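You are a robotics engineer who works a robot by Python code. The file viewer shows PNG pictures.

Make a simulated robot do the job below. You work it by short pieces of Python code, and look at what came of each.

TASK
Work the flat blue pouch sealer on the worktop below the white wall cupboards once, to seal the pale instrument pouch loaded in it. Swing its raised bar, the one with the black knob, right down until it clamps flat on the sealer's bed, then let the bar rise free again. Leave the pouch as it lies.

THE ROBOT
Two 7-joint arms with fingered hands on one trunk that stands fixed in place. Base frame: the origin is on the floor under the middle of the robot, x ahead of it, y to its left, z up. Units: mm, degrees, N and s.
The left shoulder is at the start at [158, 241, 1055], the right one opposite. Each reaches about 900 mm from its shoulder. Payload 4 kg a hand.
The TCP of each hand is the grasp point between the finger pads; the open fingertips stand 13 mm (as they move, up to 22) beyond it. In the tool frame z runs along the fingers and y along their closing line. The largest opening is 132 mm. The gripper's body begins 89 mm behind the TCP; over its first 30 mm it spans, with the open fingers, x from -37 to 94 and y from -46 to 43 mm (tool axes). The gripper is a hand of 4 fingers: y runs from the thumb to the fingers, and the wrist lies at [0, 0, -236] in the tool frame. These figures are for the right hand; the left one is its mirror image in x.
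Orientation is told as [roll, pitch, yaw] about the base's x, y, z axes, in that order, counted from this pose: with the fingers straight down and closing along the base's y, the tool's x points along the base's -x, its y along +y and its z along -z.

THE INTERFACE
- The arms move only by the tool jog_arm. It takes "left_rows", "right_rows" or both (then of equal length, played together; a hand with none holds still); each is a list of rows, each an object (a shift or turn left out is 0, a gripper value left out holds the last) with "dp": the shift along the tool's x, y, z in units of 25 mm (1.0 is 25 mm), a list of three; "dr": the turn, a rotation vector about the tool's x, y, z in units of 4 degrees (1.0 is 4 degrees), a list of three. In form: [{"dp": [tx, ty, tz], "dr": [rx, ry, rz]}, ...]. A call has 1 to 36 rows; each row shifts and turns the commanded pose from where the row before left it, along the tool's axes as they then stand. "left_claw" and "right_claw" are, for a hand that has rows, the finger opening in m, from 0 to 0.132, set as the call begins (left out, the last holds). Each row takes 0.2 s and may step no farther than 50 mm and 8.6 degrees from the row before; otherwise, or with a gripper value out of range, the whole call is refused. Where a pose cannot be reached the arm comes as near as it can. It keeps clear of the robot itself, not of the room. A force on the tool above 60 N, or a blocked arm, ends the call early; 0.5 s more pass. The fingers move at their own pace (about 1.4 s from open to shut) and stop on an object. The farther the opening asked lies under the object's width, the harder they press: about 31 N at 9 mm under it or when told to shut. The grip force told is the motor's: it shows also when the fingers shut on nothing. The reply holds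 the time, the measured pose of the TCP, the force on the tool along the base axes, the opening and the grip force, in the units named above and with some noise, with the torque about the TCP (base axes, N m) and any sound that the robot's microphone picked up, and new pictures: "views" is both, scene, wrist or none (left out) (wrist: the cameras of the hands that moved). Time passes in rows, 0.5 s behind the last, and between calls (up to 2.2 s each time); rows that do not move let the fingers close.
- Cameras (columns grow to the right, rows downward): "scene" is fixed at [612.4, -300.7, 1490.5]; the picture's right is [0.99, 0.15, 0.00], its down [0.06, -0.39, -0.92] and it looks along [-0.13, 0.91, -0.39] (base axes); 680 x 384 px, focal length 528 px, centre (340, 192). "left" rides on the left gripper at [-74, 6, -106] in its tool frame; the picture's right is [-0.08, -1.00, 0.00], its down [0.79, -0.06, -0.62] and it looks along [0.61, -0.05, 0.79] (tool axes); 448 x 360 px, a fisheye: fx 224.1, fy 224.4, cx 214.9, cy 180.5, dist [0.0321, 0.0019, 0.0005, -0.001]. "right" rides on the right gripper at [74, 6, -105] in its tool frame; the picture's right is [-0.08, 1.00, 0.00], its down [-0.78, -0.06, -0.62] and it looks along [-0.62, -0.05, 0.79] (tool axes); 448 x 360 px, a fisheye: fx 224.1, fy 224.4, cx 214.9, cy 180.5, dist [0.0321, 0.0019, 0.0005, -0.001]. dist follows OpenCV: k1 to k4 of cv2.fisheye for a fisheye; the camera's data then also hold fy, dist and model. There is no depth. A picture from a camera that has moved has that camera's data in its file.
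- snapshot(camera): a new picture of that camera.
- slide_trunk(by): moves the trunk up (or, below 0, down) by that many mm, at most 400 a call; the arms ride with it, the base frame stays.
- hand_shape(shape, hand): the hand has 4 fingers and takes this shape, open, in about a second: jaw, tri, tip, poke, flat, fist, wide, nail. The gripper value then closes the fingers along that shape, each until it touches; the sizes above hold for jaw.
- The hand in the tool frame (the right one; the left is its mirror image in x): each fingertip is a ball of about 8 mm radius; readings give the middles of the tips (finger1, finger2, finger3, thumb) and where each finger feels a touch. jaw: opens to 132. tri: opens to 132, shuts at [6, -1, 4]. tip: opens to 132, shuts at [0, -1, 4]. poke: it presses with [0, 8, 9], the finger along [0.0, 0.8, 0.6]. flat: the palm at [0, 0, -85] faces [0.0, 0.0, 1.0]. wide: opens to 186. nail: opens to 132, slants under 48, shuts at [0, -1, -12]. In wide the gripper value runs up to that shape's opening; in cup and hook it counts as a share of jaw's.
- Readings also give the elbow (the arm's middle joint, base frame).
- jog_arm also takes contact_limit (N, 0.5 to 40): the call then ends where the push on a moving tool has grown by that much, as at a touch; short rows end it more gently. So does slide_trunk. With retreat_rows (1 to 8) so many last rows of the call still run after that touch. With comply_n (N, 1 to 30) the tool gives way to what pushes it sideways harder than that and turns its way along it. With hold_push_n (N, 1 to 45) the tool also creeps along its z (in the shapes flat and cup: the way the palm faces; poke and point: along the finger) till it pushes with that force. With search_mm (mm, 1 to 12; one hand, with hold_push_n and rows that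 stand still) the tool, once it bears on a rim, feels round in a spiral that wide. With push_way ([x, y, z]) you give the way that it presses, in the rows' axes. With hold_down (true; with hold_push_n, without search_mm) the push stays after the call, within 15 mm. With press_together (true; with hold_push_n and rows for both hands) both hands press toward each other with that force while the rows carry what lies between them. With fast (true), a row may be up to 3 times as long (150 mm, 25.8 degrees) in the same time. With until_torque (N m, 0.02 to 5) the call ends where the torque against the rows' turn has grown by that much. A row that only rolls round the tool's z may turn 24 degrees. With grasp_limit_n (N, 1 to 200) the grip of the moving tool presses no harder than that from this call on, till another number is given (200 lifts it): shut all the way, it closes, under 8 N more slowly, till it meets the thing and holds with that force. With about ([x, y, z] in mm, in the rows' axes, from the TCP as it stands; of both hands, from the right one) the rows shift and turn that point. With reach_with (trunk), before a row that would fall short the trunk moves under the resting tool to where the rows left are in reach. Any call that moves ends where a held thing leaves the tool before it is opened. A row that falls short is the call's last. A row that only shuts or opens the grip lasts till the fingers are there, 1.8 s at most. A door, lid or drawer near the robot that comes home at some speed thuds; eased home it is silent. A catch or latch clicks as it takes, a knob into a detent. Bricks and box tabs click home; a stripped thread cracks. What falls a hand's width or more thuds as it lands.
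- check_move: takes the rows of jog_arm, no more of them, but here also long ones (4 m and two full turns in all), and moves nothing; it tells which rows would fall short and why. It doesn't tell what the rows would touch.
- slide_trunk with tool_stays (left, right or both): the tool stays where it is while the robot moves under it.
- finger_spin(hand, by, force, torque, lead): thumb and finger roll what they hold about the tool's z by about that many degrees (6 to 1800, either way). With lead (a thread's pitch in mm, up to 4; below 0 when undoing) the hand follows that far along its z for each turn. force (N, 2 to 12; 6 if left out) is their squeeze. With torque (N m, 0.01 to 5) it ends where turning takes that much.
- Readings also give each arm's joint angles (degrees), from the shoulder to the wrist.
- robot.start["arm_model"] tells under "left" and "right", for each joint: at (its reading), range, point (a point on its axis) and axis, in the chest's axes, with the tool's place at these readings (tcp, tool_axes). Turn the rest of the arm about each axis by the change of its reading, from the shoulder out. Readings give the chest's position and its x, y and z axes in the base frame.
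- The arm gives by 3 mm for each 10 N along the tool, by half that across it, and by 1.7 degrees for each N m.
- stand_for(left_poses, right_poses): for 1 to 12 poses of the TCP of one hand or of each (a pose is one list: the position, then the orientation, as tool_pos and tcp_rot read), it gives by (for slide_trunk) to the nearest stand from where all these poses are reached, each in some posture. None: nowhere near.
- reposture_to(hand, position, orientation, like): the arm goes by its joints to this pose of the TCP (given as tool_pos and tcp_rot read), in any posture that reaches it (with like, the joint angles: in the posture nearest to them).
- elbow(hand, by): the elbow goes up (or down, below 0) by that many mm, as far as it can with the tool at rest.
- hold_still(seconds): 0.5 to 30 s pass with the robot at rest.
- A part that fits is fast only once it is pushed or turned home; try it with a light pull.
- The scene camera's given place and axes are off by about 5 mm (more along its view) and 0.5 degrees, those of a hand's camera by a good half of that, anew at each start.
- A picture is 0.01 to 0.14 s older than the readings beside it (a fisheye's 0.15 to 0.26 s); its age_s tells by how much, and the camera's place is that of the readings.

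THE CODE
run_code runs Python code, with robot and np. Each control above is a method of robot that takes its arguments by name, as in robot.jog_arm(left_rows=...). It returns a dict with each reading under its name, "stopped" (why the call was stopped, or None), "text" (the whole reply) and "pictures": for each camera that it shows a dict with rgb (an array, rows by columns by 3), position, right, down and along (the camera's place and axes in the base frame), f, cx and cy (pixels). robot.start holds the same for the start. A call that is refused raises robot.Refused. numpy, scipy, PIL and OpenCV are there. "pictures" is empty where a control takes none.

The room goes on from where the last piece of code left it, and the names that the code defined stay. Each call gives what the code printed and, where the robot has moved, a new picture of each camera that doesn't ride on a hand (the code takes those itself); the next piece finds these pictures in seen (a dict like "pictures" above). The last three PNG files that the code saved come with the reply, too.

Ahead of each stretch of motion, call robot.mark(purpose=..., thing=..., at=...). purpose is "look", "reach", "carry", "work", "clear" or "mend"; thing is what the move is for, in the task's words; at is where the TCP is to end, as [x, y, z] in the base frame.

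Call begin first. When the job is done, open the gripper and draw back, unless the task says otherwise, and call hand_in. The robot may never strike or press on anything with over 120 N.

Request:
begin()

```text
The code runs in /workdir/runs/start0.
t: 0.0
left_tool_pos: [422.2, 494.8, 1229.6]
left_tcp_rot: [0.0, 0.0, 0.0]
left_wrist_force: [0.2, 0.7, 0.0]
left_torque: [0.01, 0.01, 0.02]
left_width: 132.1
left_finger_force: 0.1
left_shape: jaw
left_fingertips: [[-23.0, 74.2, 5.1], [-0.2, 74.3, 4.7], [22.4, 73.9, 5.5], [-0.1, -76.0, 4.0]]
left_joint angles: [169.6, -10.1, -94.1, 78.6, 37.2, -109.7, 9.5]
left_elbow: [355.3, 210.1, 1335.6]
right_tool_pos: [453.1, 78.3, 1232.1]
right_tcp_rot: [0.1, 0.0, 0.0]
right_wrist_force: [1.0, 0.0, 0.0]
right_torque: [0.0, -0.03, -0.01]
right_width: 132.1
right_finger_force: 0.1
right_shape: jaw
right_fingertips: [[22.6, 73.7, 5.2], [-0.4, 73.4, 5.0], [-23.7, 73.6, 5.6], [0.2, -74.9, 4.3]]
right_joint angles: [169.6, -2.9, 89.9, 61.1, -38.4, -110.9, -15.9]
right_elbow: [359.2, -195.3, 1334.2]
trunk travel left (down, up): [-75.0, 276.0]
chest position: [139.0, 1.2, 1063.2]
chest axes: [[0.9056, 0.0004, -0.4241], [-0.0004, 1.0, 0.0], [0.4241, 0.0002, 0.9056]]
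at 0 s; pictures: scene
```

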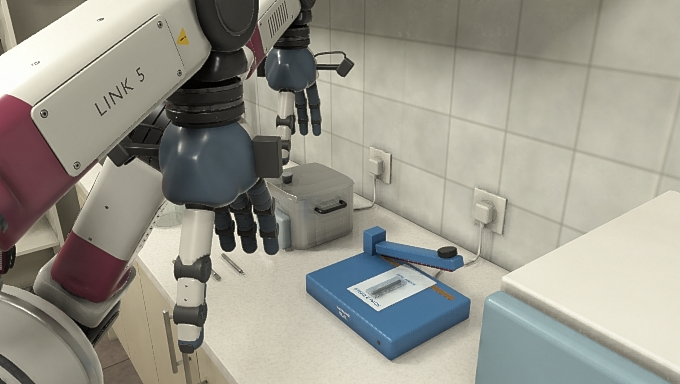

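```python
from PIL import Image
import json
print(robot.start.keys())
P={}
for c in ['scene','left','right']:
    r=robot.snapshot(camera=c)
    p=r['pictures'][c]
    P[c]=p
    print(c,{k:v for k,v in p.items() if k!='rgb'})
    im=Image.fromarray(np.array(p['rgb']).astype('uint8'))
    im.resize((im.width*2,im.height*2),Image.LANCZOS).save(f'{c}0.png')
print(robot.start['arm_model'])
```

```text
dict_keys(['stopped', 'text', 't', 'left_tool_pos', 'left_tcp_rot', 'left_wrist_force', 'left_torque', 'left_width', 'left_finger_force', 'left_shape', 'left_fingertips', 'left_joint angles', 'left_elbow', 'right_tool_pos', 'right_tcp_rot', 'right_wrist_force', 'right_torque', 'right_width', 'right_finger_force', 'right_shape', 'right_fingertips', 'right_joint angles', 'right_elbow', 'trunk travel left (down, up)', 'chest position', 'chest axes', 'pictures', 'arm_model'])
scene {'position': array([ 612.4, -300.7, 1490.5]), 'right': array([0.9893, 0.1458, 0.    ]), 'down': array([ 0.0575, -0.39  , -0.919 ]), 'along': array([-0.134 ,  0.9092, -0.3942]), 'f': 527.5, 'cx': 340.0, 'cy': 192.0, 'age_s': 0.081}
left {'position': array([ 495.2,  499.2, 1335.2]), 'right': array([ 0.0775, -0.997 , -0.002 ]), 'down': array([-0.7846, -0.0622,  0.617 ]), 'along': array([-0.6152, -0.0462, -0.787 ]), 'f': 224.1, 'cx': 214.9, 'cy': 180.5, 'fy': 224.4, 'dist': array([ 0.0321,  0.0019,  0.0005, -0.001 ]), 'model': 'fisheye', 'age_s': 0.198}
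right {'position': array([ 379.4,   84.5, 1338.5]), 'right': array([7.780e-02, 9.969e-01, 4.000e-04]), 'down': array([ 0.7842, -0.0615,  0.6174]), 'along': array([ 0.6156, -0.0476, -0.7866]), 'f': 224.1, 'cx': 214.9, 'cy': 180.5, 'fy': 224.4, 'dist': array([ 0.0321,  0.0019,  0.0005, -0.001 ]), 'model': 'fisheye', 'age_s': 0.182}
{'left': {'at': [169.6, -10.08, -94.08, 78.64, 37.25, -109.72, 9.5], 'range': [[-66.0, 170.0], [-23.0, 147.0], [-147.0, 147.0], [2.0, 144.0], [-164.0, 164.0], [-115.0, 115.0], [-172.0, 172.0]], 'point': [[20.0, 170.2, 0.0], [20.0, 241.2, 0.0], [38.3, 223.2, 99.7], [79.9, 211.0, 338.0], [85.1, 294.0, 403.4], [84.5, 494.0, 483.5], [107.9, 494.0, 433.7]], 'axis': [[0.0, -1.0, 0.0], [-0.9836, 0.0, 0.1806], [-0.1778, 0.175, -0.9684], [-0.9833, -0.07, 0.1679], [0.0027, -0.9283, -0.3717], [0.8928, -0.1652, 0.419], [-0.4249, -0.0001, 0.9053]], 'slides': [False, False, False, False, False, False, False], 'tcp': [185.0, 494.0, 269.5], 'tool_axes': [[-0.9053, 0.0001, -0.4249], [0.0, 1.0, 0.0002], [0.4249, 0.0001, -0.9053]]}, 'right': {'at': [169.6, -2.88, 89.91, 61.07, -38.44, -110.88, -15.93], 'range': [[-66.0, 170.0], [-23.0, 147.0], [-147.0, 147.0], [2.0, 144.0], [-164.0, 164.0], [-115.0, 115.0], [-172.0, 172.0]], 'point': [[20.0, -170.2, 0.0], [20.0, -241.2, 0.0], [38.6, -236.0, 101.1], [81.7, -193.6, 335.6], [94.8, -115.9, 406.3], [112.2, 77.7, 499.3], [135.5, 77.7, 449.5]], 'axis': [[0.0, -1.0, 0.0], [0.9836, 0.0, -0.1806], [0.1804, 0.0502, 0.9823], [-0.9836, 0.0016, 0.1805], [0.0807, 0.8984, 0.4317], [0.8708, -0.2743, 0.4081], [0.4244, 0.0003, -0.9055]], 'slides': [False, False, False, False, False, False, False], 'tcp': [212.5, 77.7, 285.3], 'tool_axes': [[-0.9055, -0.0001, -0.4244], [-0.0002, 1.0, 0.0002], [0.4244, 0.0003, -0.9055]]}}
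at 0 s; pictures: scene0.png, left0.png, right0.png
```

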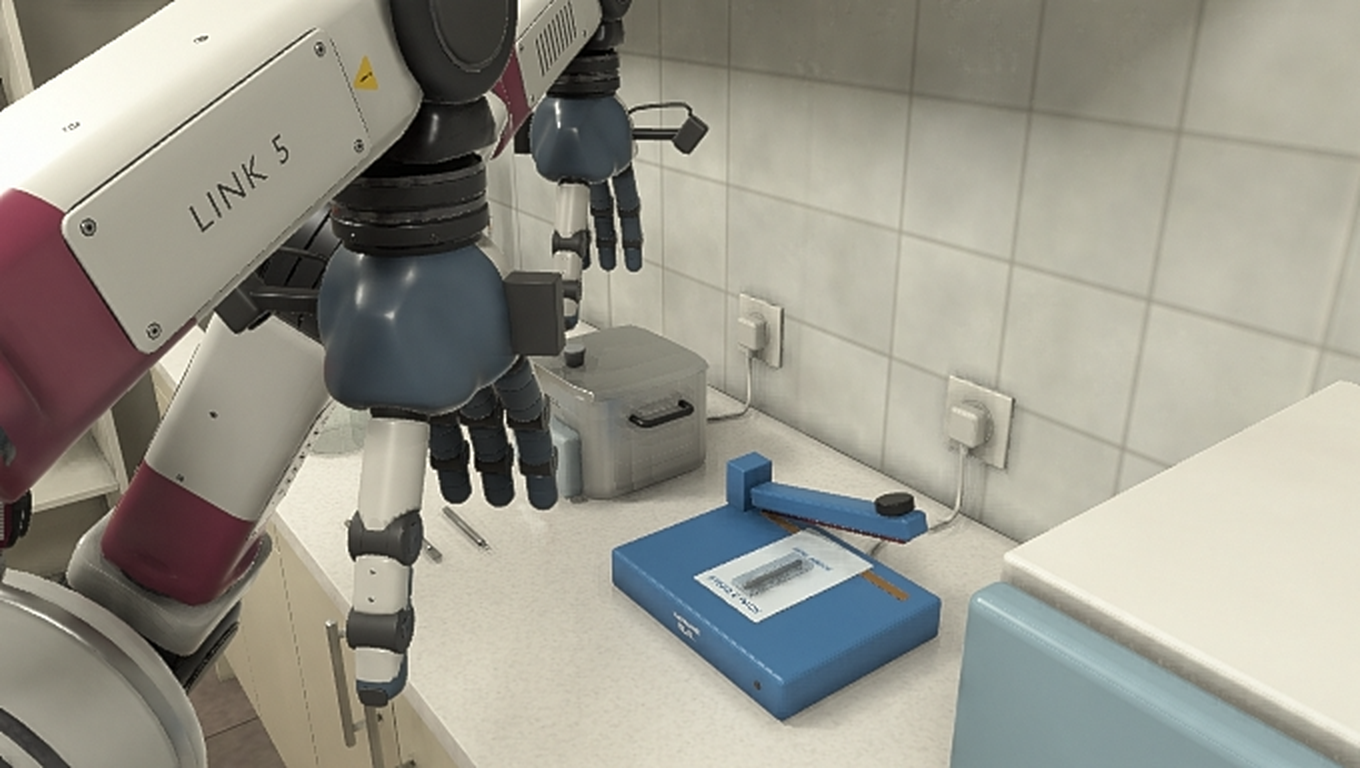

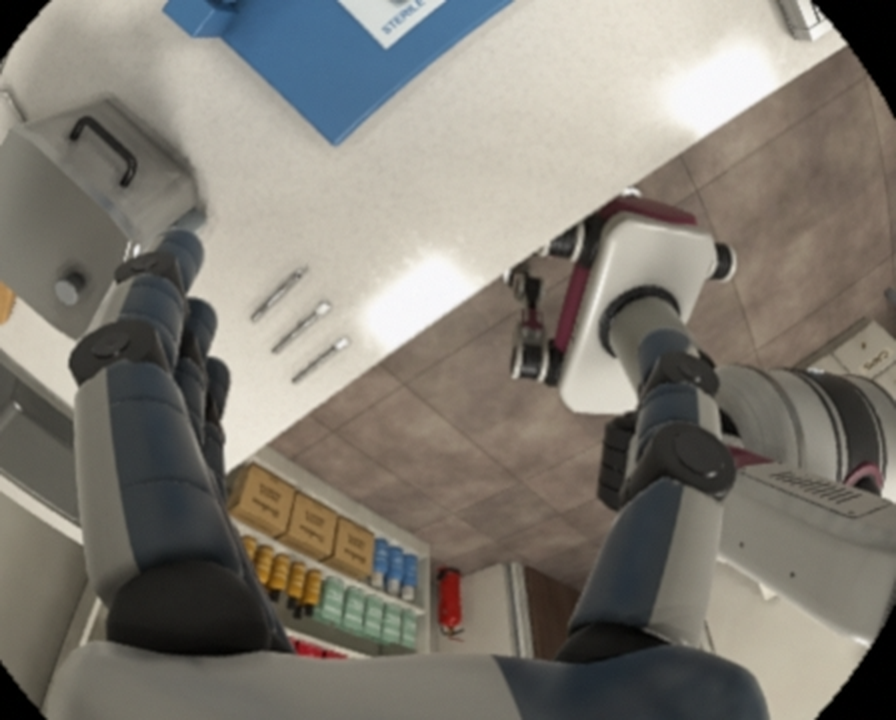

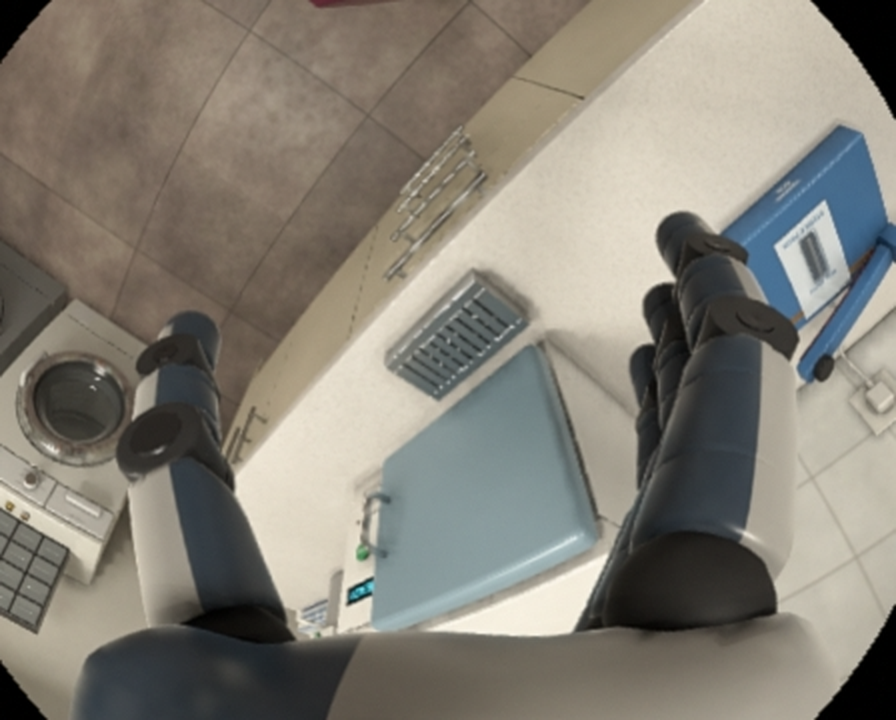

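```python
from PIL import ImageDraw
def crop(p,box,s,name,grid=10):
    im=Image.fromarray(np.array(p['rgb']).astype('uint8')).crop(box)
    im=im.resize((im.width*s,im.height*s),Image.BICUBIC)
    d=ImageDraw.Draw(im)
    for x in range((box[0]//grid+1)*grid,box[2],grid):
        X=(x-box[0]+0.5)*s
        d.line([(X,0),(X,8)],fill=(255,0,0)); 
        if x%(2*grid)==0: d.text((X+2,8),str(x),fill=(255,0,0))
    for y in range((box[1]//grid+1)*grid,box[3],grid):
        Y=(y-box[1]+0.5)*s
        d.line([(0,Y),(8,Y)],fill=(255,0,0)); 
        if y%(2*grid)==0: d.text((10,Y-5),str(y),fill=(255,0,0))
    im.save(name)
crop(P['scene'],(290,200,490,370),6,'a.png')
crop(P['right'],(348,50,448,220),7,'b.png')
crop(P['left'],(70,0,270,90),6,'c.png')
```

```text
at 0 s; pictures: a.png, b.png, c.png
```

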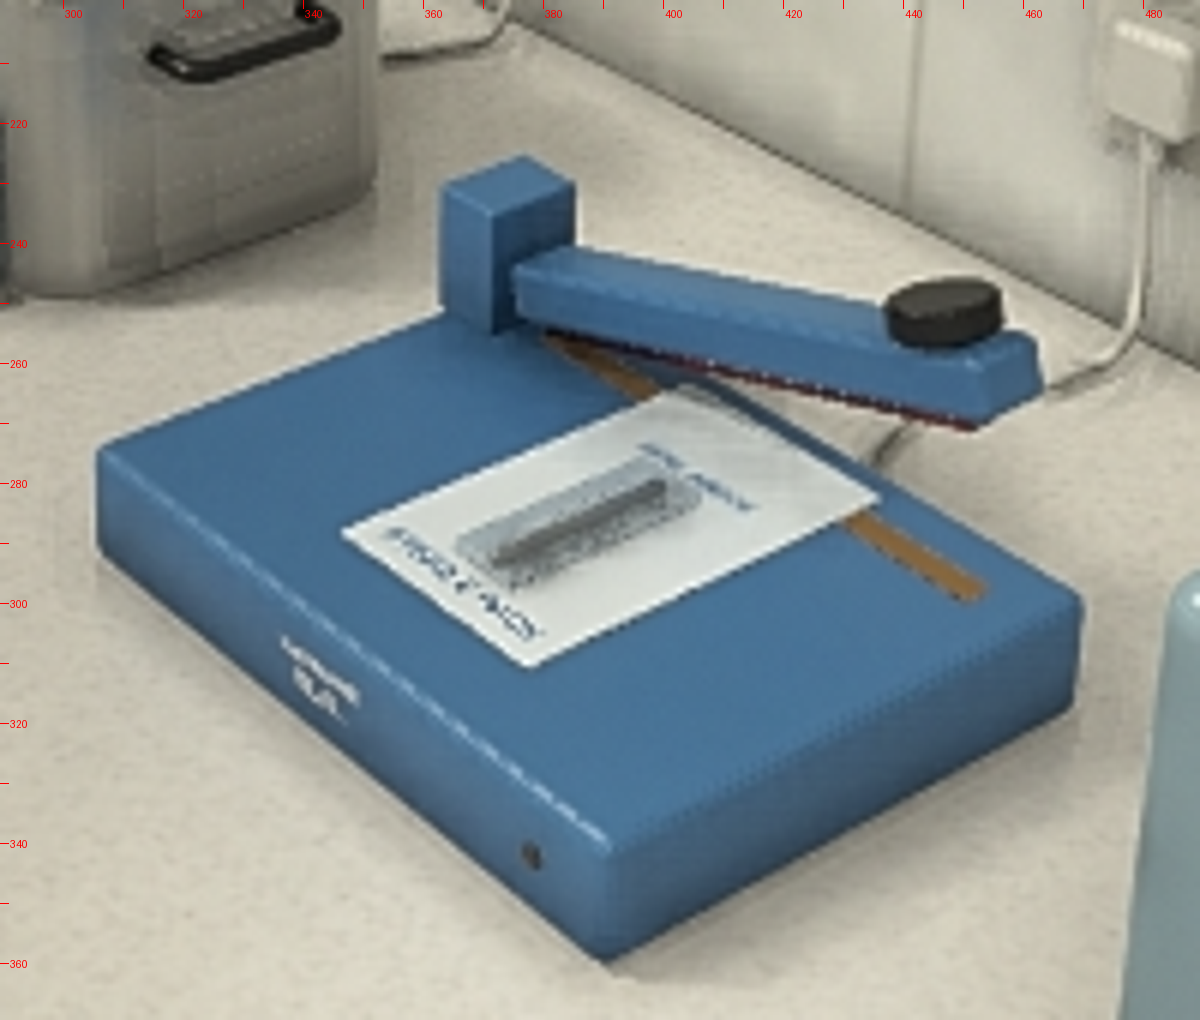

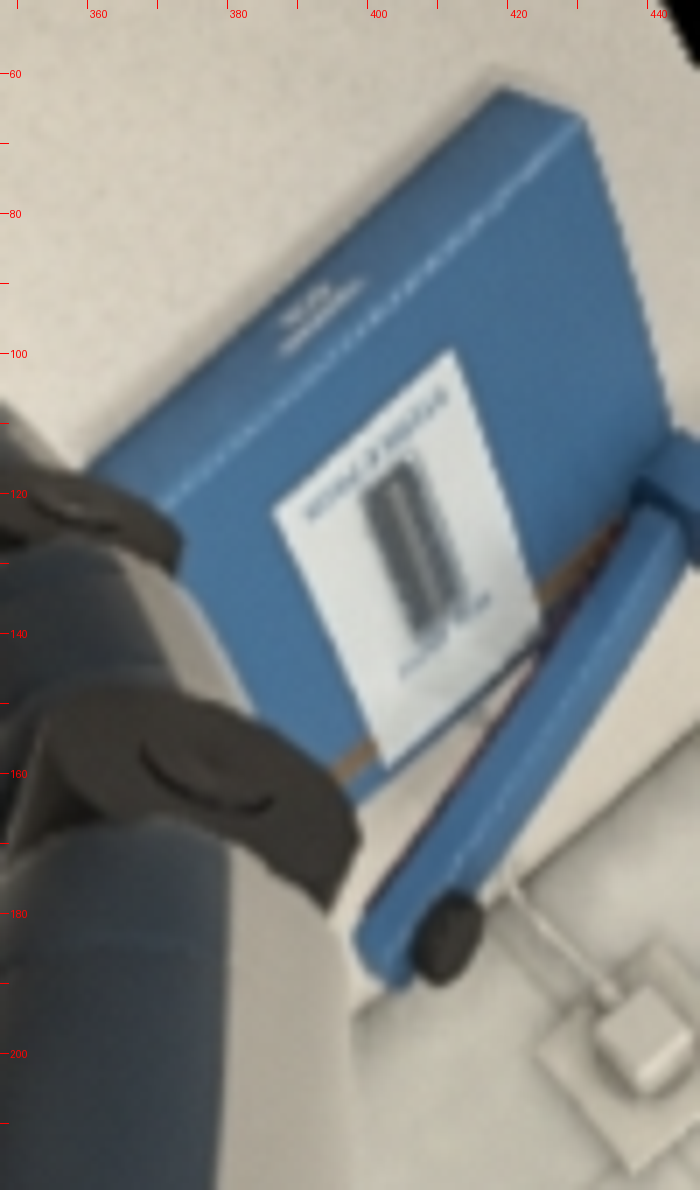

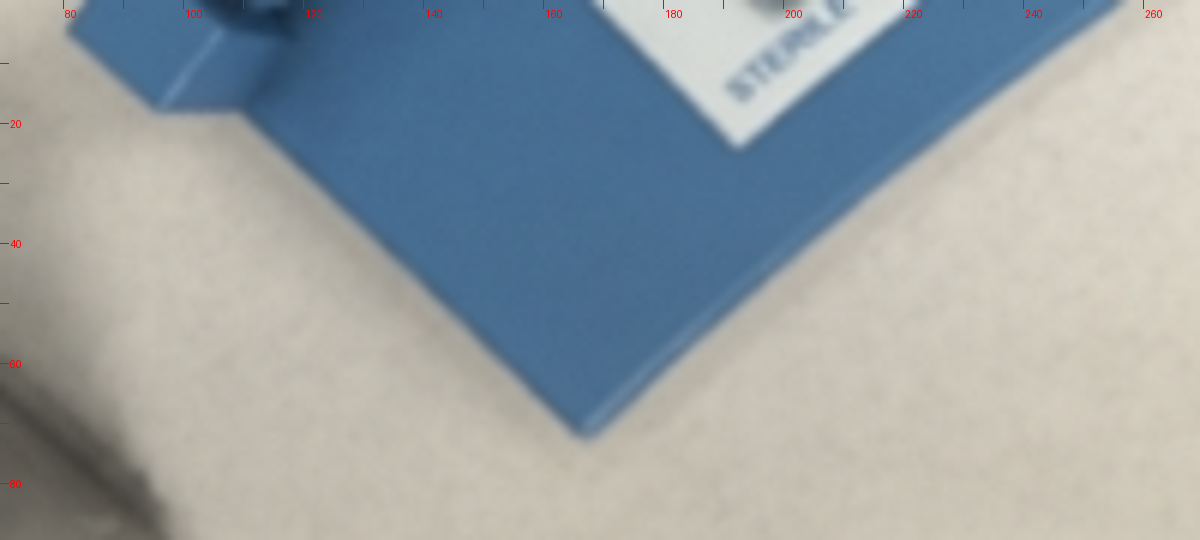

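```python
import cv2
np.set_printoptions(precision=1,suppress=True)
def ray(p,u,v):
    if p.get('model')=='fisheye':
        x=(u-p['cx'])/p['f']; y=(v-p['cy'])/p['fy']
        td=np.hypot(x,y); k=p['dist']; t=td
        for i in range(30):
            t=td/(1+k[0]*t**2+k[1]*t**4+k[2]*t**6+k[3]*t**8)
        d=np.array([x/td*np.sin(t),y/td*np.sin(t),np.cos(t)])
    else:
        d=np.array([(u-p['cx'])/p['f'],(v-p['cy'])/p['f'],1.])
    w=d[0]*np.array(p['right'])+d[1]*np.array(p['down'])+d[2]*np.array(p['along'])
    return np.array(p['position'],float),w/np.linalg.norm(w)
def proj(p,X):
    d=np.array(X,float)-p['position']
    x,y,z=d@p['right'],d@p['down'],d@p['along']
    if p.get('model')=='fisheye':
        r=np.hypot(x,y); t=np.arctan2(r,z);k=p['dist']
        td=t*(1+k[0]*t**2+k[1]*t**4+k[2]*t**6+k[3]*t**8)
        return np.array([p['cx']+p['f']*td*x/r,p['cy']+p['fy']*td*y/r])
    return np.array([p['cx']+p['f']*x/z,p['cy']+p['f']*y/z])
def tri(obs):
    A=np.zeros((3,3));b=np.zeros(3);R=[]
    for p,u,v in obs:
        o,d=ray(p,u,v);M=np.eye(3)-np.outer(d,d);A+=M;b+=M@o;R.append((o,M))
    X=np.linalg.solve(A,b)
    return X,[round(float(np.linalg.norm(M@(X-o))),1) for o,M in R]
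def onz(p,u,v,z):
    o,d=ray(p,u,v);return o+d*(z-o[2])/d[2]
S=lambda x,y:(P['scene'],290+x/6-.5,200+y/6-.5)
Rr=lambda x,y:(P['right'],348+x/7-.5,50+y/7-.5)
L=lambda x,y:(P['left'],70+x/6-.5,0+y/6-.5)
pts={
'bed front-left top':[S(98,452),Rr(585,120),L(586,436)],
'bed front-left bot':[S(99,553),Rr(503,87)],
'pouch FL':[S(340,533),Rr(452,347),L(739,151)],
'pouch FR':[S(529,669),Rr(272,513)],
'pouch BR':[S(882,497),Rr(385,770)],
'knob':[S(944,305),Rr(449,938)],
'post top FL':[S(441,185),L(160,110)],
'post top BL':[S(526,155),L(66,33)],
'post bottom FL':[S(441,312),L(243,110)],
'bar end bottom front':[S(978,425),Rr(357,937)],
}
for k,o in pts.items(): print(k,*tri(o))
```

```text
bed front-left top [412.9 580.6 924.2] [0.8, 2.0, 1.4]
bed front-left bot [411.  585.8 879.8] [1.3, 1.3]
pouch FL [499.5 537.9 927.4] [1.8, 2.6, 1.3]
pouch FR [564.2 475.1 926.7] [2.4, 2.4]
pouch BR [669.  577.2 930.2] [2.8, 2.8]
knob [ 680.5  546.4 1017.7] [3.5, 3.5]
post top FL [517.2 684.2 979. ] [1.0, 1.0]
post top BL [543.6 712.3 978.4] [0.1, 0.1]
post bottom FL [517.7 683.3 928.6] [0.5, 0.5]
bar end bottom front [691.5 517.2 997.6] [0.9, 0.9]
at 0 s; pictures: none, as the robot has not moved
```

```python
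zb=926
for k,o in {'FL':S(98,452),'FR':S(611,848),'BR':S(1084,598),'strip R end':S(970,592),'strip L':S(565,342),'post FR bottom':S(494,334),'pouchBL':S(686,383),'pouchBR':S(882,497)}.items():
    print(k,onz(*o,zb))
for k,o in {'post top FL':S(441,185),'post top FR':S(492,215),'post top BR':S(576,183),'post top BL':S(526,155)}.items():
    print(k,onz(*o,978))
print('FR bottom',onz(*S(606,964),880))
# autoclave top corner, wall
for k,uv in {'wall1':(380,207),'wall2':(480,256),'edge1':(140,262),'edge2':(238,384)}.items():
    print(k,onz(P['scene'],*uv,880))
crop(P['scene'],(440,150,680,384),4,'a.png')
crop(P['right'],(160,120,360,330),5,'b.png')
```

```text
FL [414.2 578.3 926. ]
FR [593.8 401.9 926. ]
BR [730.8 540.8 926. ]
strip R end [696.3 538.9 926. ]
strip L [562.2 672.8 926. ]
post FR bottom [536.9 674.7 926. ]
pouchBL [605.3 651.  926. ]
pouchBR [670.6 588.7 926. ]
post top FL [516.  685.7 978. ]
post top FR [535.8 665.9 978. ]
post top BR [562.8 694.1 978. ]
post top BL [543.7 713.3 978. ]
FR bottom [593.8 409.  880. ]
wall1 [ 529.1 1019.8  880. ]
wall2 [776.  786.5 880. ]
edge1 [ 19.3 648.1 880. ]
edge2 [357.4 318.5 880. ]
at 0 s; pictures: a.png, b.png
```

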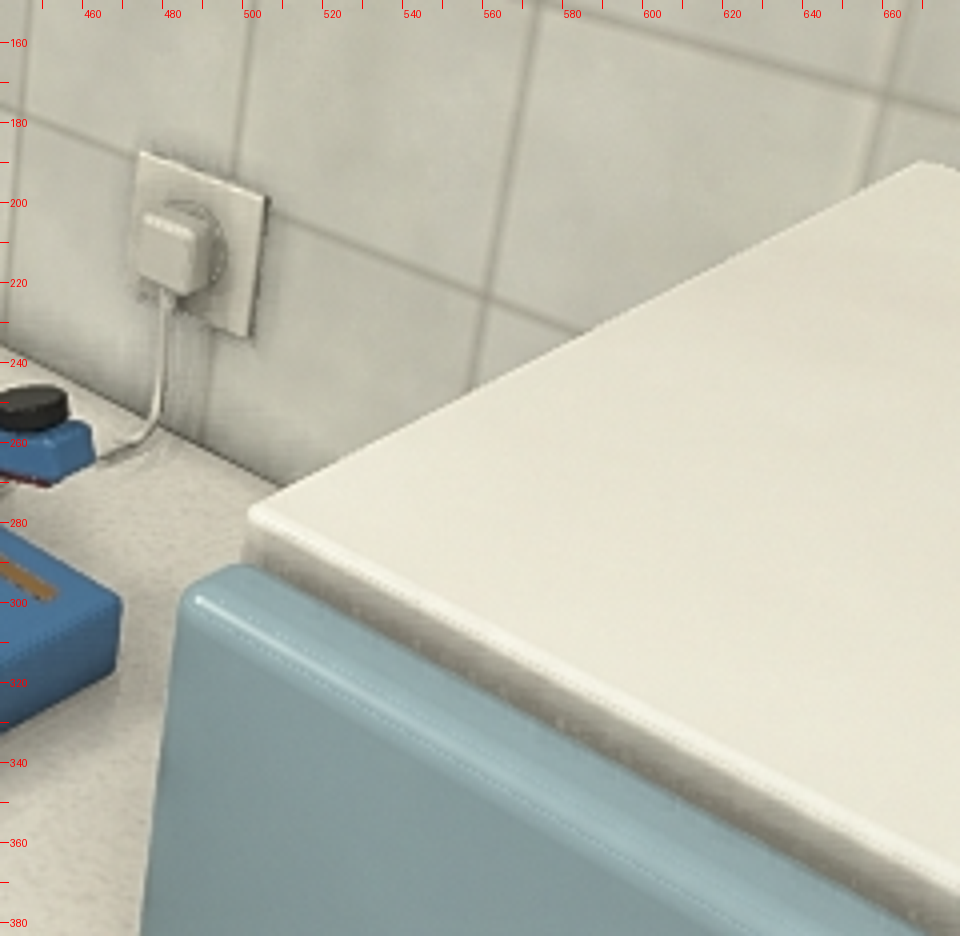

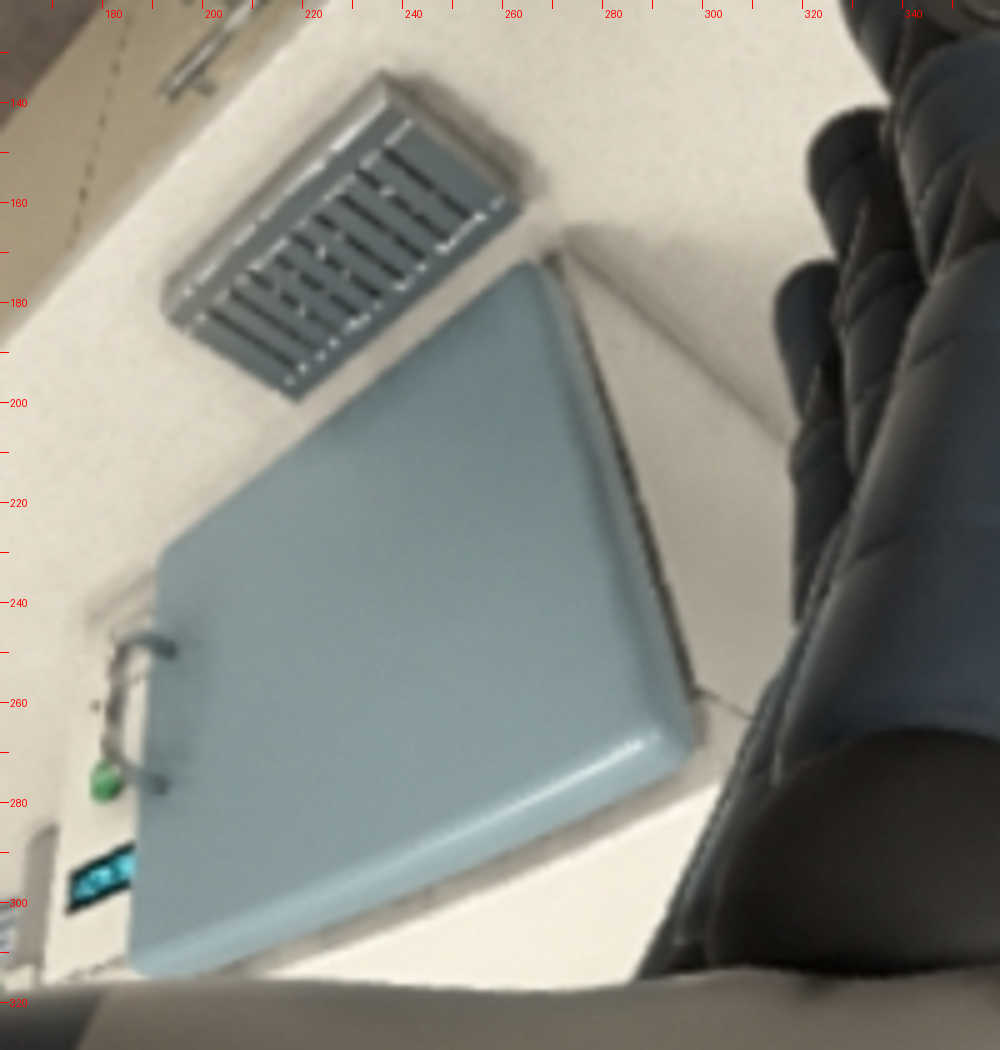

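```python
from scipy.spatial.transform import Rotation as Rot
n=np.array([0.707,0.707,0]); n/=np.linalg.norm(n); u=np.array([n[1],-n[0],0]); Z=np.array([0,0,1.])
O=np.array([539.6,689.7,0])
def onplane(p,uu,vv,c):
    o,d=ray(p,uu,vv); X=o+d*(c-n@o)/(n@d); return X
def loc(X): return np.array([(X-O)@u,(X-O)@n,X[2]])
c0=n@O
for k,o,dn in [('bar top front @post',S(515,268),-12),('bar bot front @post',S(517,316),-12),('bar top front end',S(975,363),-12),('bar bot front end',S(978,421),-12),('bar top back @post',S(571,243),12),('bar top back end',S(1033,337),12),('knob top',S(943,297),0),('knob R',Rr(452,938),0)]:
    print(k,loc(onplane(*o,c0+dn)))
X,e=tri([(P['scene'],502,277),(P['right'],160+712/5,120+790/5)]); print('autoclave corner',X,e,loc(X))
X,e=tri([(P['scene'],489,299),(P['right'],160+655/5,120+737/5)]); print('autoclave door corner',X,e,loc(X))
print('wall',loc(np.array([776,786.5,880])),'start',loc(np.array([422,495,1230.])))
for col in (300,400,500,600,679):
    print(col,loc(onplane(P['scene'],col,0,c0+236)),loc(onplane(P['scene'],col,0,c0+236-330)))
crop(P['left'],(0,150,150,360),5,'a.png')
```

```text
bar top front @post [ 18.4 -12.  956.6]
bar bot front @post [ 20.2 -12.  938.4]
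bar top front end [ 224.2  -12.  1016.1]
bar bot front end [227.4 -12.  998. ]
bar top back @post [ 20.2  12.  959.5]
bar top back end [ 225.   12. 1017.]
knob top [ 199.7    0.  1023.1]
knob R [ 200.     0.  1013.5]
autoclave corner [ 712.9  200.9 1182.8] [2.1, 2.1] [ 468.1 -223.1 1182.8]
autoclave door corner [ 699.1  181.8 1167.3] [1.5, 1.5] [ 471.9 -246.4 1167.3]
wall [ 98.7 235.6 880. ] start [  54.5 -220.8 1230. ]
300 [-635.3  236.  1398.3] [-118.   -94.  1432.7]
400 [-206.2  236.  1417.6] [ 151.1  -94.  1444.8]
500 [  74.   236.  1430.3] [ 326.8  -94.  1452.7]
600 [ 271.4  236.  1439.2] [ 450.6  -94.  1458.3]
679 [ 390.4  236.  1444.5] [ 525.2  -94.  1461.7]
at 0 s; pictures: a.png
```

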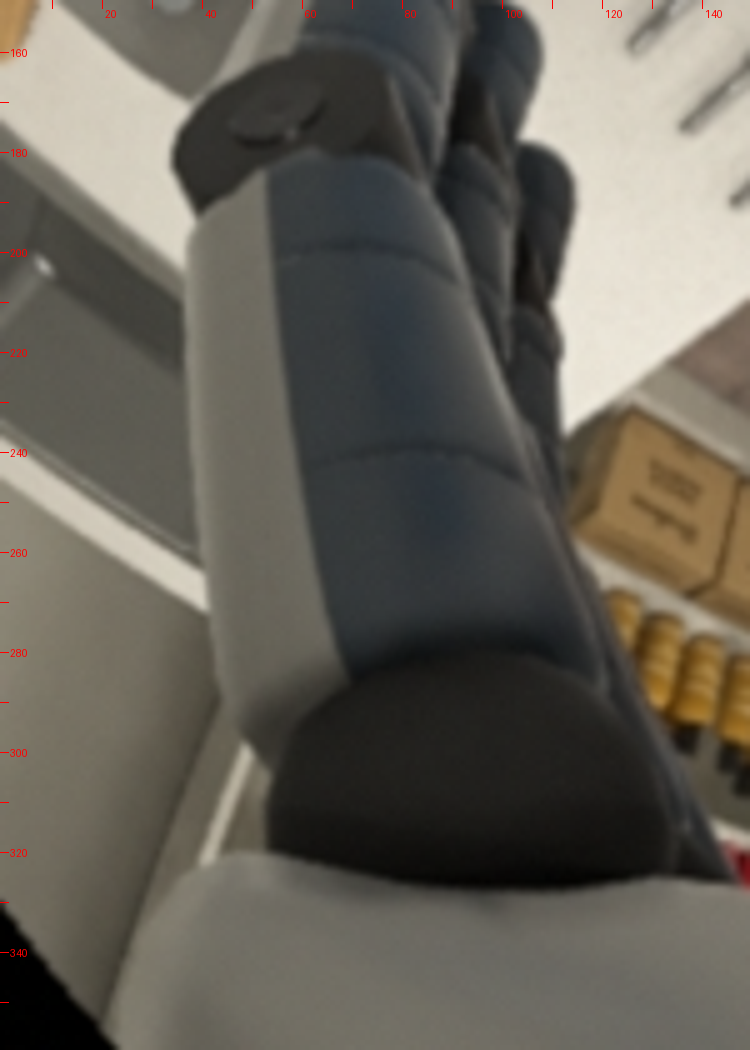

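```python
R0=np.diag([-1.,1,-1])
def Rtool(rpy): return Rot.from_euler('xyz',rpy,degrees=True).as_matrix()@R0
def rpy(R): return Rot.from_matrix(R@R0.T).as_euler('xyz',degrees=True)
def Rbar(a):
    a=np.radians(a); z=np.sin(a)*u-np.cos(a)*Z; y=n; return np.column_stack([np.cross(y,z),y,z])
def rows_from(p,R,poses):
    rows=[]
    for q,Q in poses:
        dp=R.T@(q-p)/25; dr=Rot.from_matrix(R.T@Q).as_rotvec(degrees=True)/4
        rows.append({'dp':[float(x) for x in dp],'dr':[float(x) for x in dr]}); p,R=q,Q
    return rows
def W(l): return O+l[0]*u+l[1]*n+l[2]*Z
p0=np.array(robot.start['left_tool_pos']); Rs=Rtool(robot.start['left_tcp_rot'])
K=W([200,-1,1021]); Ra=Rbar(16)
pre=K-Ra[:,2]*(13+35)
print('pre',pre,loc(pre),rpy(Ra))
B=[p0,W([100,-215,1090]),W([172,-90,1085]),pre]
ts=np.linspace(0,1,400)
C=np.array([(1-t)**3*B[0]+3*(1-t)**2*t*B[1]+3*(1-t)*t*t*B[2]+t**3*B[3] for t in ts])
s=np.r_[0,np.cumsum(np.linalg.norm(np.diff(C,axis=0),axis=1))]
N=15
rv=Rot.from_matrix(Rs.T@Ra).as_rotvec()
poses=[]
for i in range(1,N+1):
    f=0.5-0.5*np.cos(np.pi*i/N)
    q=np.array([np.interp(f*s[-1],s,C[:,k]) for k in range(3)])
    Q=Rs@Rot.from_rotvec(rv*f).as_matrix()
    poses.append((q,Q)); print(loc(q),'wrist',loc(q-236*Q[:,2]))
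rows1=rows_from(p0,Rs,poses)
print(robot.check_move(left_rows=rows1)['text'])
end=W([214,-1,963+13-8])
print(robot.check_move(left_rows=rows1+rows_from(pre,Ra,[(K-13*Ra[:,2],Ra),(end,Rbar(0))]))['text'])
```

```text
pre [ 671.   556.9 1067.1] [ 186.8   -1.  1067.1] [  0. -16. -45.]
[  55.9 -220.7 1226.1] wrist [  55.2 -220.9 1462.1]
[  59.4 -219.8 1216. ] wrist [  56.7 -220.9 1452. ]
[  65.6 -217.5 1199.9] wrist [  59.5 -219.7 1435.8]
[  74.8 -212.1 1179.3] wrist [  64.2 -215.7 1415. ]
[  87.2 -201.8 1156.2] wrist [  71.  -206.7 1391.6]
[ 102.4 -185.3 1133.8] wrist [  79.9 -191.2 1368.6]
[ 119.1 -162.8 1114.6] wrist [  89.8 -169.3 1348.7]
[ 135.7 -136.1 1099.9] wrist [  99.4 -142.6 1333. ]
[ 150.8 -107.5 1089.4] wrist [ 107.6 -113.4 1321.3]
[ 163.4  -79.3 1082. ] wrist [ 114.   -84.2 1312.7]
[ 173.1  -53.4 1076.7] wrist [ 118.3  -57.  1306.2]
[ 179.9  -31.5 1072.8] wrist [ 120.7  -33.7 1301.2]
[ 184.1  -14.9 1069.8] wrist [ 121.6  -15.9 1297.4]
[ 186.2   -4.5 1067.8] wrist [ 121.8   -4.8 1294.9]
[ 186.8   -1.  1067.1] wrist [ 121.7   -1.  1294. ]
every row is in reach
left fingertips at the last pose, as now bent (base frame): [[740.0, 592.0, 1069.0], [724.0, 607.0, 1062.0], [709.0, 623.0, 1056.0], [618.0, 502.0, 1063.0]]
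every row is in reach
left fingertips at the last pose, as now bent (base frame): [[759.0, 573.0, 963.0], [743.0, 589.0, 963.0], [726.0, 606.0, 963.0], [636.0, 483.0, 964.0]]
at 0 s; pictures: scene
```

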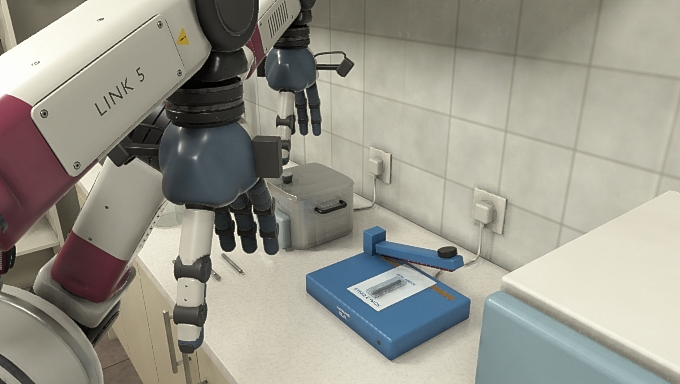

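```python
robot.mark(purpose='reach',thing='black knob on the sealer bar',at=[float(x) for x in pre])
r=robot.jog_arm(left_rows=rows1,left_claw=0.0,views='both')
print(r['text'])
cur=(pre.copy(),Ra.copy())
P1=r['pictures']
im=Image.fromarray(np.array(P1['left']['rgb']).astype('uint8')); im.resize((im.width*3,im.height*3),Image.BICUBIC).save('a.png')
crop(P1['scene'],(340,150,520,330),6,'b.png')
print(proj(P1['left'],K))
```

```text
t: 3.5
left_tool_pos: [670.4, 557.0, 1065.7]
left_tcp_rot: [0.0, -16.0, -45.2]
left_wrist_force: [0.2, 0.3, -0.9]
left_torque: [0.0, 0.02, 0.01]
left_width: 51.6
left_finger_force: 0.1
left_shape: jaw
left_fingertips: [[-22.4, 30.3, 5.2], [-0.1, 29.7, 4.9], [23.8, 29.8, 5.0], [1.1, -38.6, 3.6]]
left_joint angles: [149.4, 15.8, -69.6, 42.4, 61.8, -99.2, -7.5]
left_elbow: [425.9, 363.2, 1235.6]
right_tool_pos: [453.1, 78.4, 1232.2]
right_tcp_rot: [0.1, 0.0, 0.0]
right_wrist_force: [0.1, -0.1, -0.5]
right_torque: [-0.01, 0.01, -0.02]
right_width: 132.1
right_finger_force: 0.1
right_shape: jaw
right_fingertips: [[22.6, 73.7, 5.2], [-0.4, 73.4, 5.0], [-23.7, 73.6, 5.6], [0.2, -74.9, 4.3]]
right_joint angles: [168.7, -2.7, 89.5, 61.6, -38.6, -110.3, -16.1]
right_elbow: [355.0, -193.3, 1337.6]
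left joints allow a turn about the tool's z of: [170.0, -180.0]
trunk travel left (down, up): [-75.0, 276.0]
chest position: [137.3, -0.6, 1067.3]
chest axes: [[0.9105, 0.0, -0.4134], [0.0, 1.0, -0.0001], [0.4134, 0.0001, 0.9105]]
[214.4 132.2]
at 4 s; pictures: scene, a.png, b.png
```

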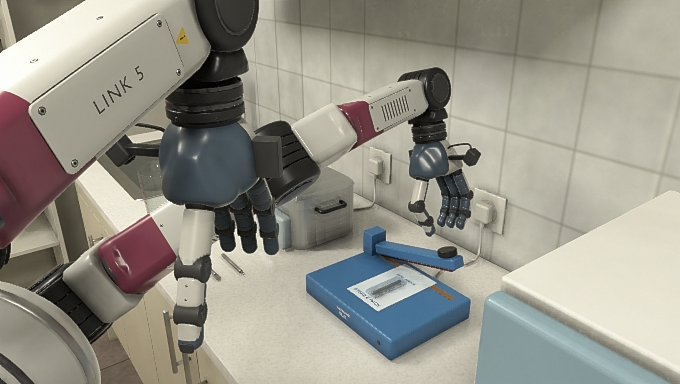

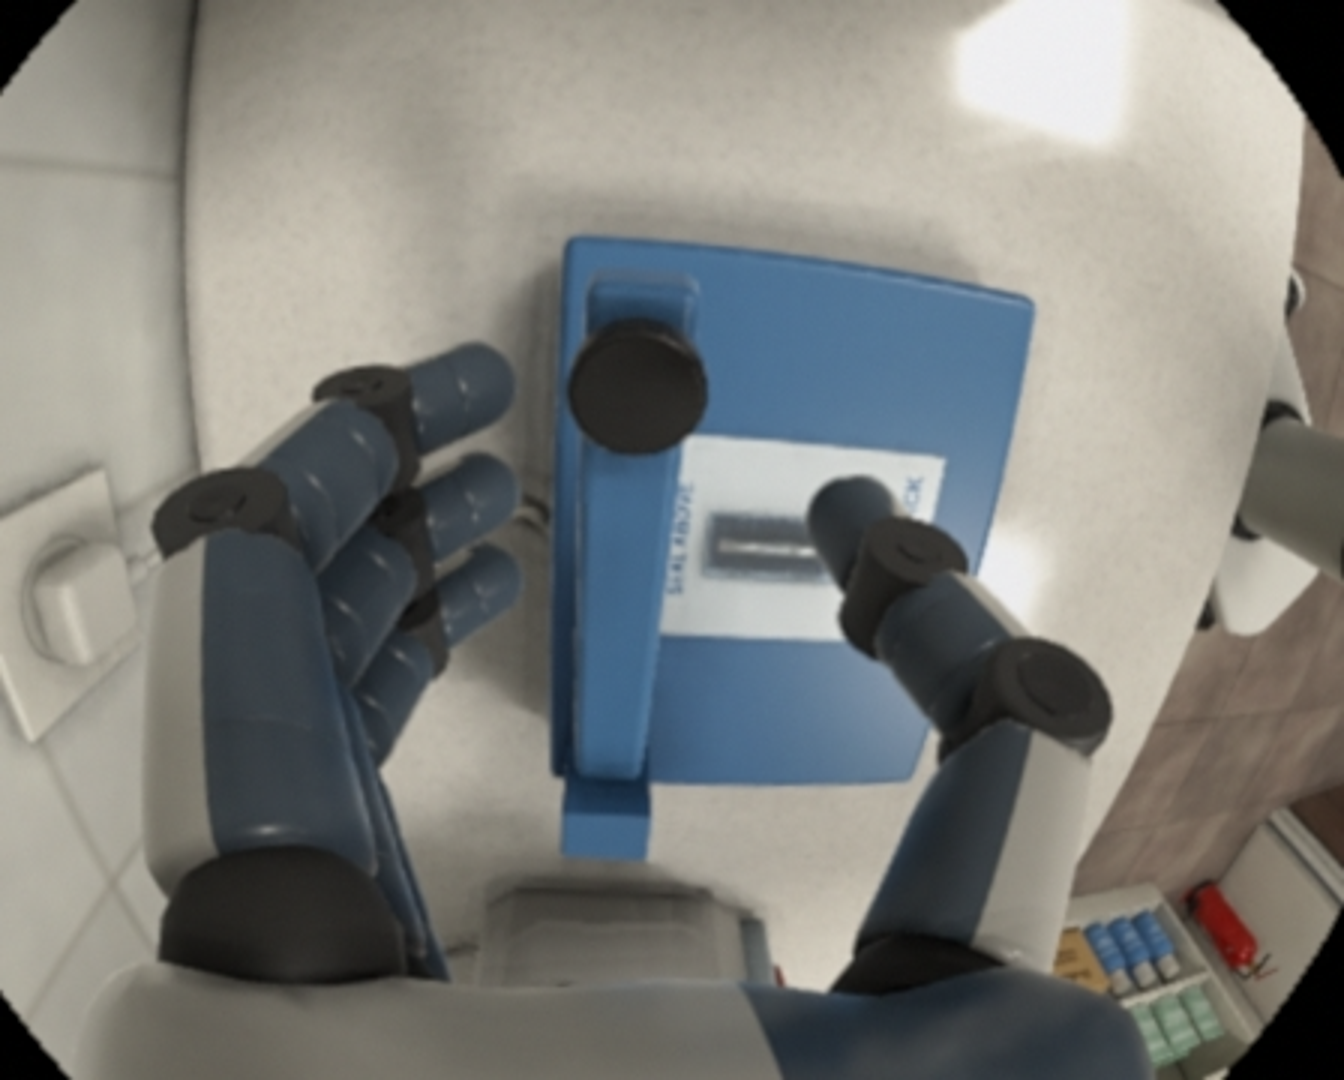

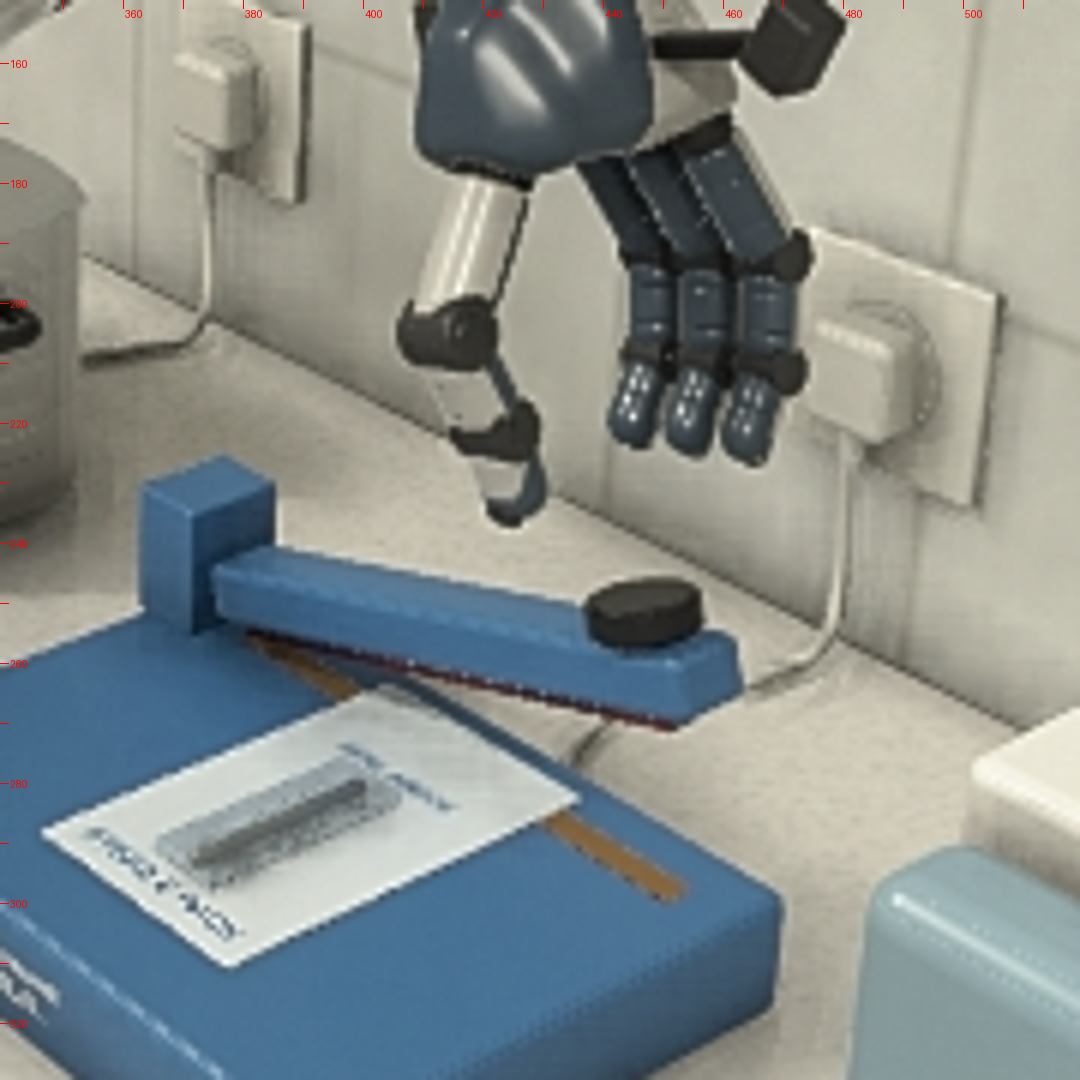

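```python
r=robot.snapshot(camera='left'); print(r['text'])
p=r['pictures']['left']
im=Image.fromarray(np.array(p['rgb']).astype('uint8')); im.resize((im.width*3,im.height*3),Image.BICUBIC).save('a.png')
X,e=tri([(P1['left'],638/3-.5,393/3-.5),S(943,297)]); print(X,e,loc(X))
X,e=tri([(P1['left'],638/3-.5,388/3-.5),Rr(449,938)]); print(X,e,loc(X))
for nm,uv in {'postTBL':(562,856),'postTFL':(646,858)}.items(): print(nm,loc(onz(P1['left'],uv[0]/3-.5,uv[1]/3-.5,978)))
for nm,uv in {'BR':(568,238),'FR':(1034,299),'FL':(911,779),'BL':(553,775)}.items(): print(nm,loc(onz(P1['left'],uv[0]/3-.5,uv[1]/3-.5,925)))
```

```text
taken
[ 681.8  548.  1023.1] [1.0, 1.0] [ 200.7    0.3 1023.1]
[ 682.1  548.1 1012.3] [0.2, 0.2] [ 200.9    0.7 1012.3]
postTBL [-12.2  21.6 978. ]
postTFL [-10.9 -16.7 978. ]
BR [244.1  29.2 925. ]
FR [ 243.9 -166.3  925. ]
FL [ -10.3 -165.3  925. ]
BL [ -9.7  30.3 925. ]
at 5 s; pictures: a.png
```

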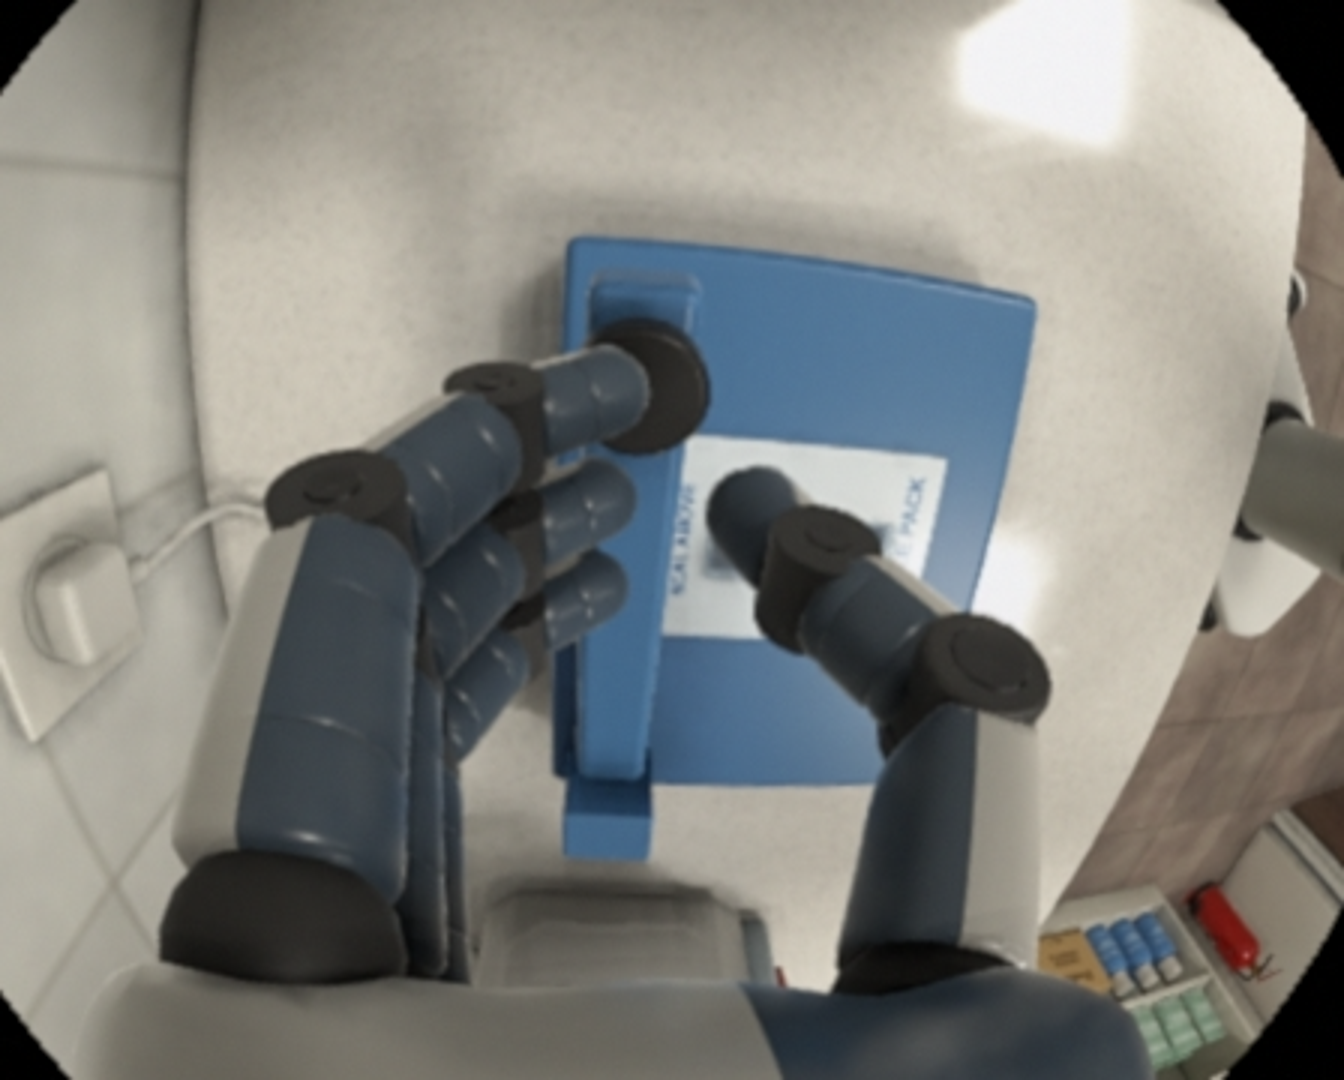

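```python
H=np.array([1.,2.,942.])
d0=np.array([200.7-1,1021-942.]); a0=np.radians(16)
kb=np.array([d0[0]*np.cos(a0)+d0[1]*np.sin(a0),-d0[0]*np.sin(a0)+d0[1]*np.cos(a0)]); print(kb)
def arc(a,off=0):
    t=np.radians(a); h=kb[1]+13+off
    return W(H+np.array([kb[0]*np.cos(t)-h*np.sin(t),0,kb[0]*np.sin(t)+h*np.cos(t)])),Rbar(a)
poses=[arc(16,o) for o in (30,24,18,12,6,0)]+[arc(a) for a in np.linspace(16,3,11)[1:]]
robot.mark(purpose='work',thing='sealer bar, by its black knob',at=[float(x) for x in arc(0)[0]])
r=robot.jog_arm(left_rows=rows_from(*cur,poses),contact_limit=35,views='both')
print(r['text']); cur=poses[-1]
print('cmd',loc(cur[0]),'meas',loc(np.array(r['left_tool_pos'])))
P2=r['pictures']
im=Image.fromarray(np.array(P2['left']['rgb']).astype('uint8')); im.resize((im.width*3,im.height*3),Image.BICUBIC).save('a.png')
crop(P2['scene'],(290,200,490,370),6,'b.png')
```

```text
[213.7  20.9]
t: 9.1
left_tool_pos: [691.8, 539.4, 987.0]
left_tcp_rot: [0.0, -3.2, -45.2]
left_wrist_force: [-0.8, -0.6, 2.9]
left_torque: [-0.01, -0.01, 0.01]
left_width: 0.0
left_finger_force: 30.7
left_shape: jaw
left_fingertips: [[-23.5, -3.4, 0.9], [-0.1, 9.8, 7.2], [22.9, -3.5, 2.0], [0.0, -1.3, 0.4]]
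left_joint angles: [140.6, 8.8, -68.8, 45.9, 57.5, -91.7, -5.4]
left_elbow: [461.1, 322.1, 1199.5]
right_tool_pos: [453.0, 78.1, 1232.1]
right_tcp_rot: [0.1, 0.0, 0.0]
right_wrist_force: [0.9, -0.3, -0.5]
right_torque: [0.01, 0.0, 0.02]
right_width: 132.1
right_finger_force: 0.0
right_shape: jaw
right_fingertips: [[22.6, 73.7, 5.2], [-0.4, 73.4, 5.0], [-23.7, 73.6, 5.6], [0.2, -74.9, 4.3]]
right_joint angles: [168.7, -2.7, 89.5, 61.6, -38.5, -110.3, -16.1]
right_elbow: [355.0, -193.3, 1337.6]
left joints allow a turn about the tool's z of: [180.0, -180.0]
trunk travel left (down, up): [-75.0, 276.0]
chest position: [137.1, -1.0, 1067.3]
chest axes: [[0.9106, 0.0001, -0.4133], [0.0, 1.0, 0.0003], [0.4133, -0.0003, 0.9106]]
cmd [212.7   2.  987. ] meas [213.9   1.3 987. ]
at 10 s; pictures: scene, a.png, b.png
```

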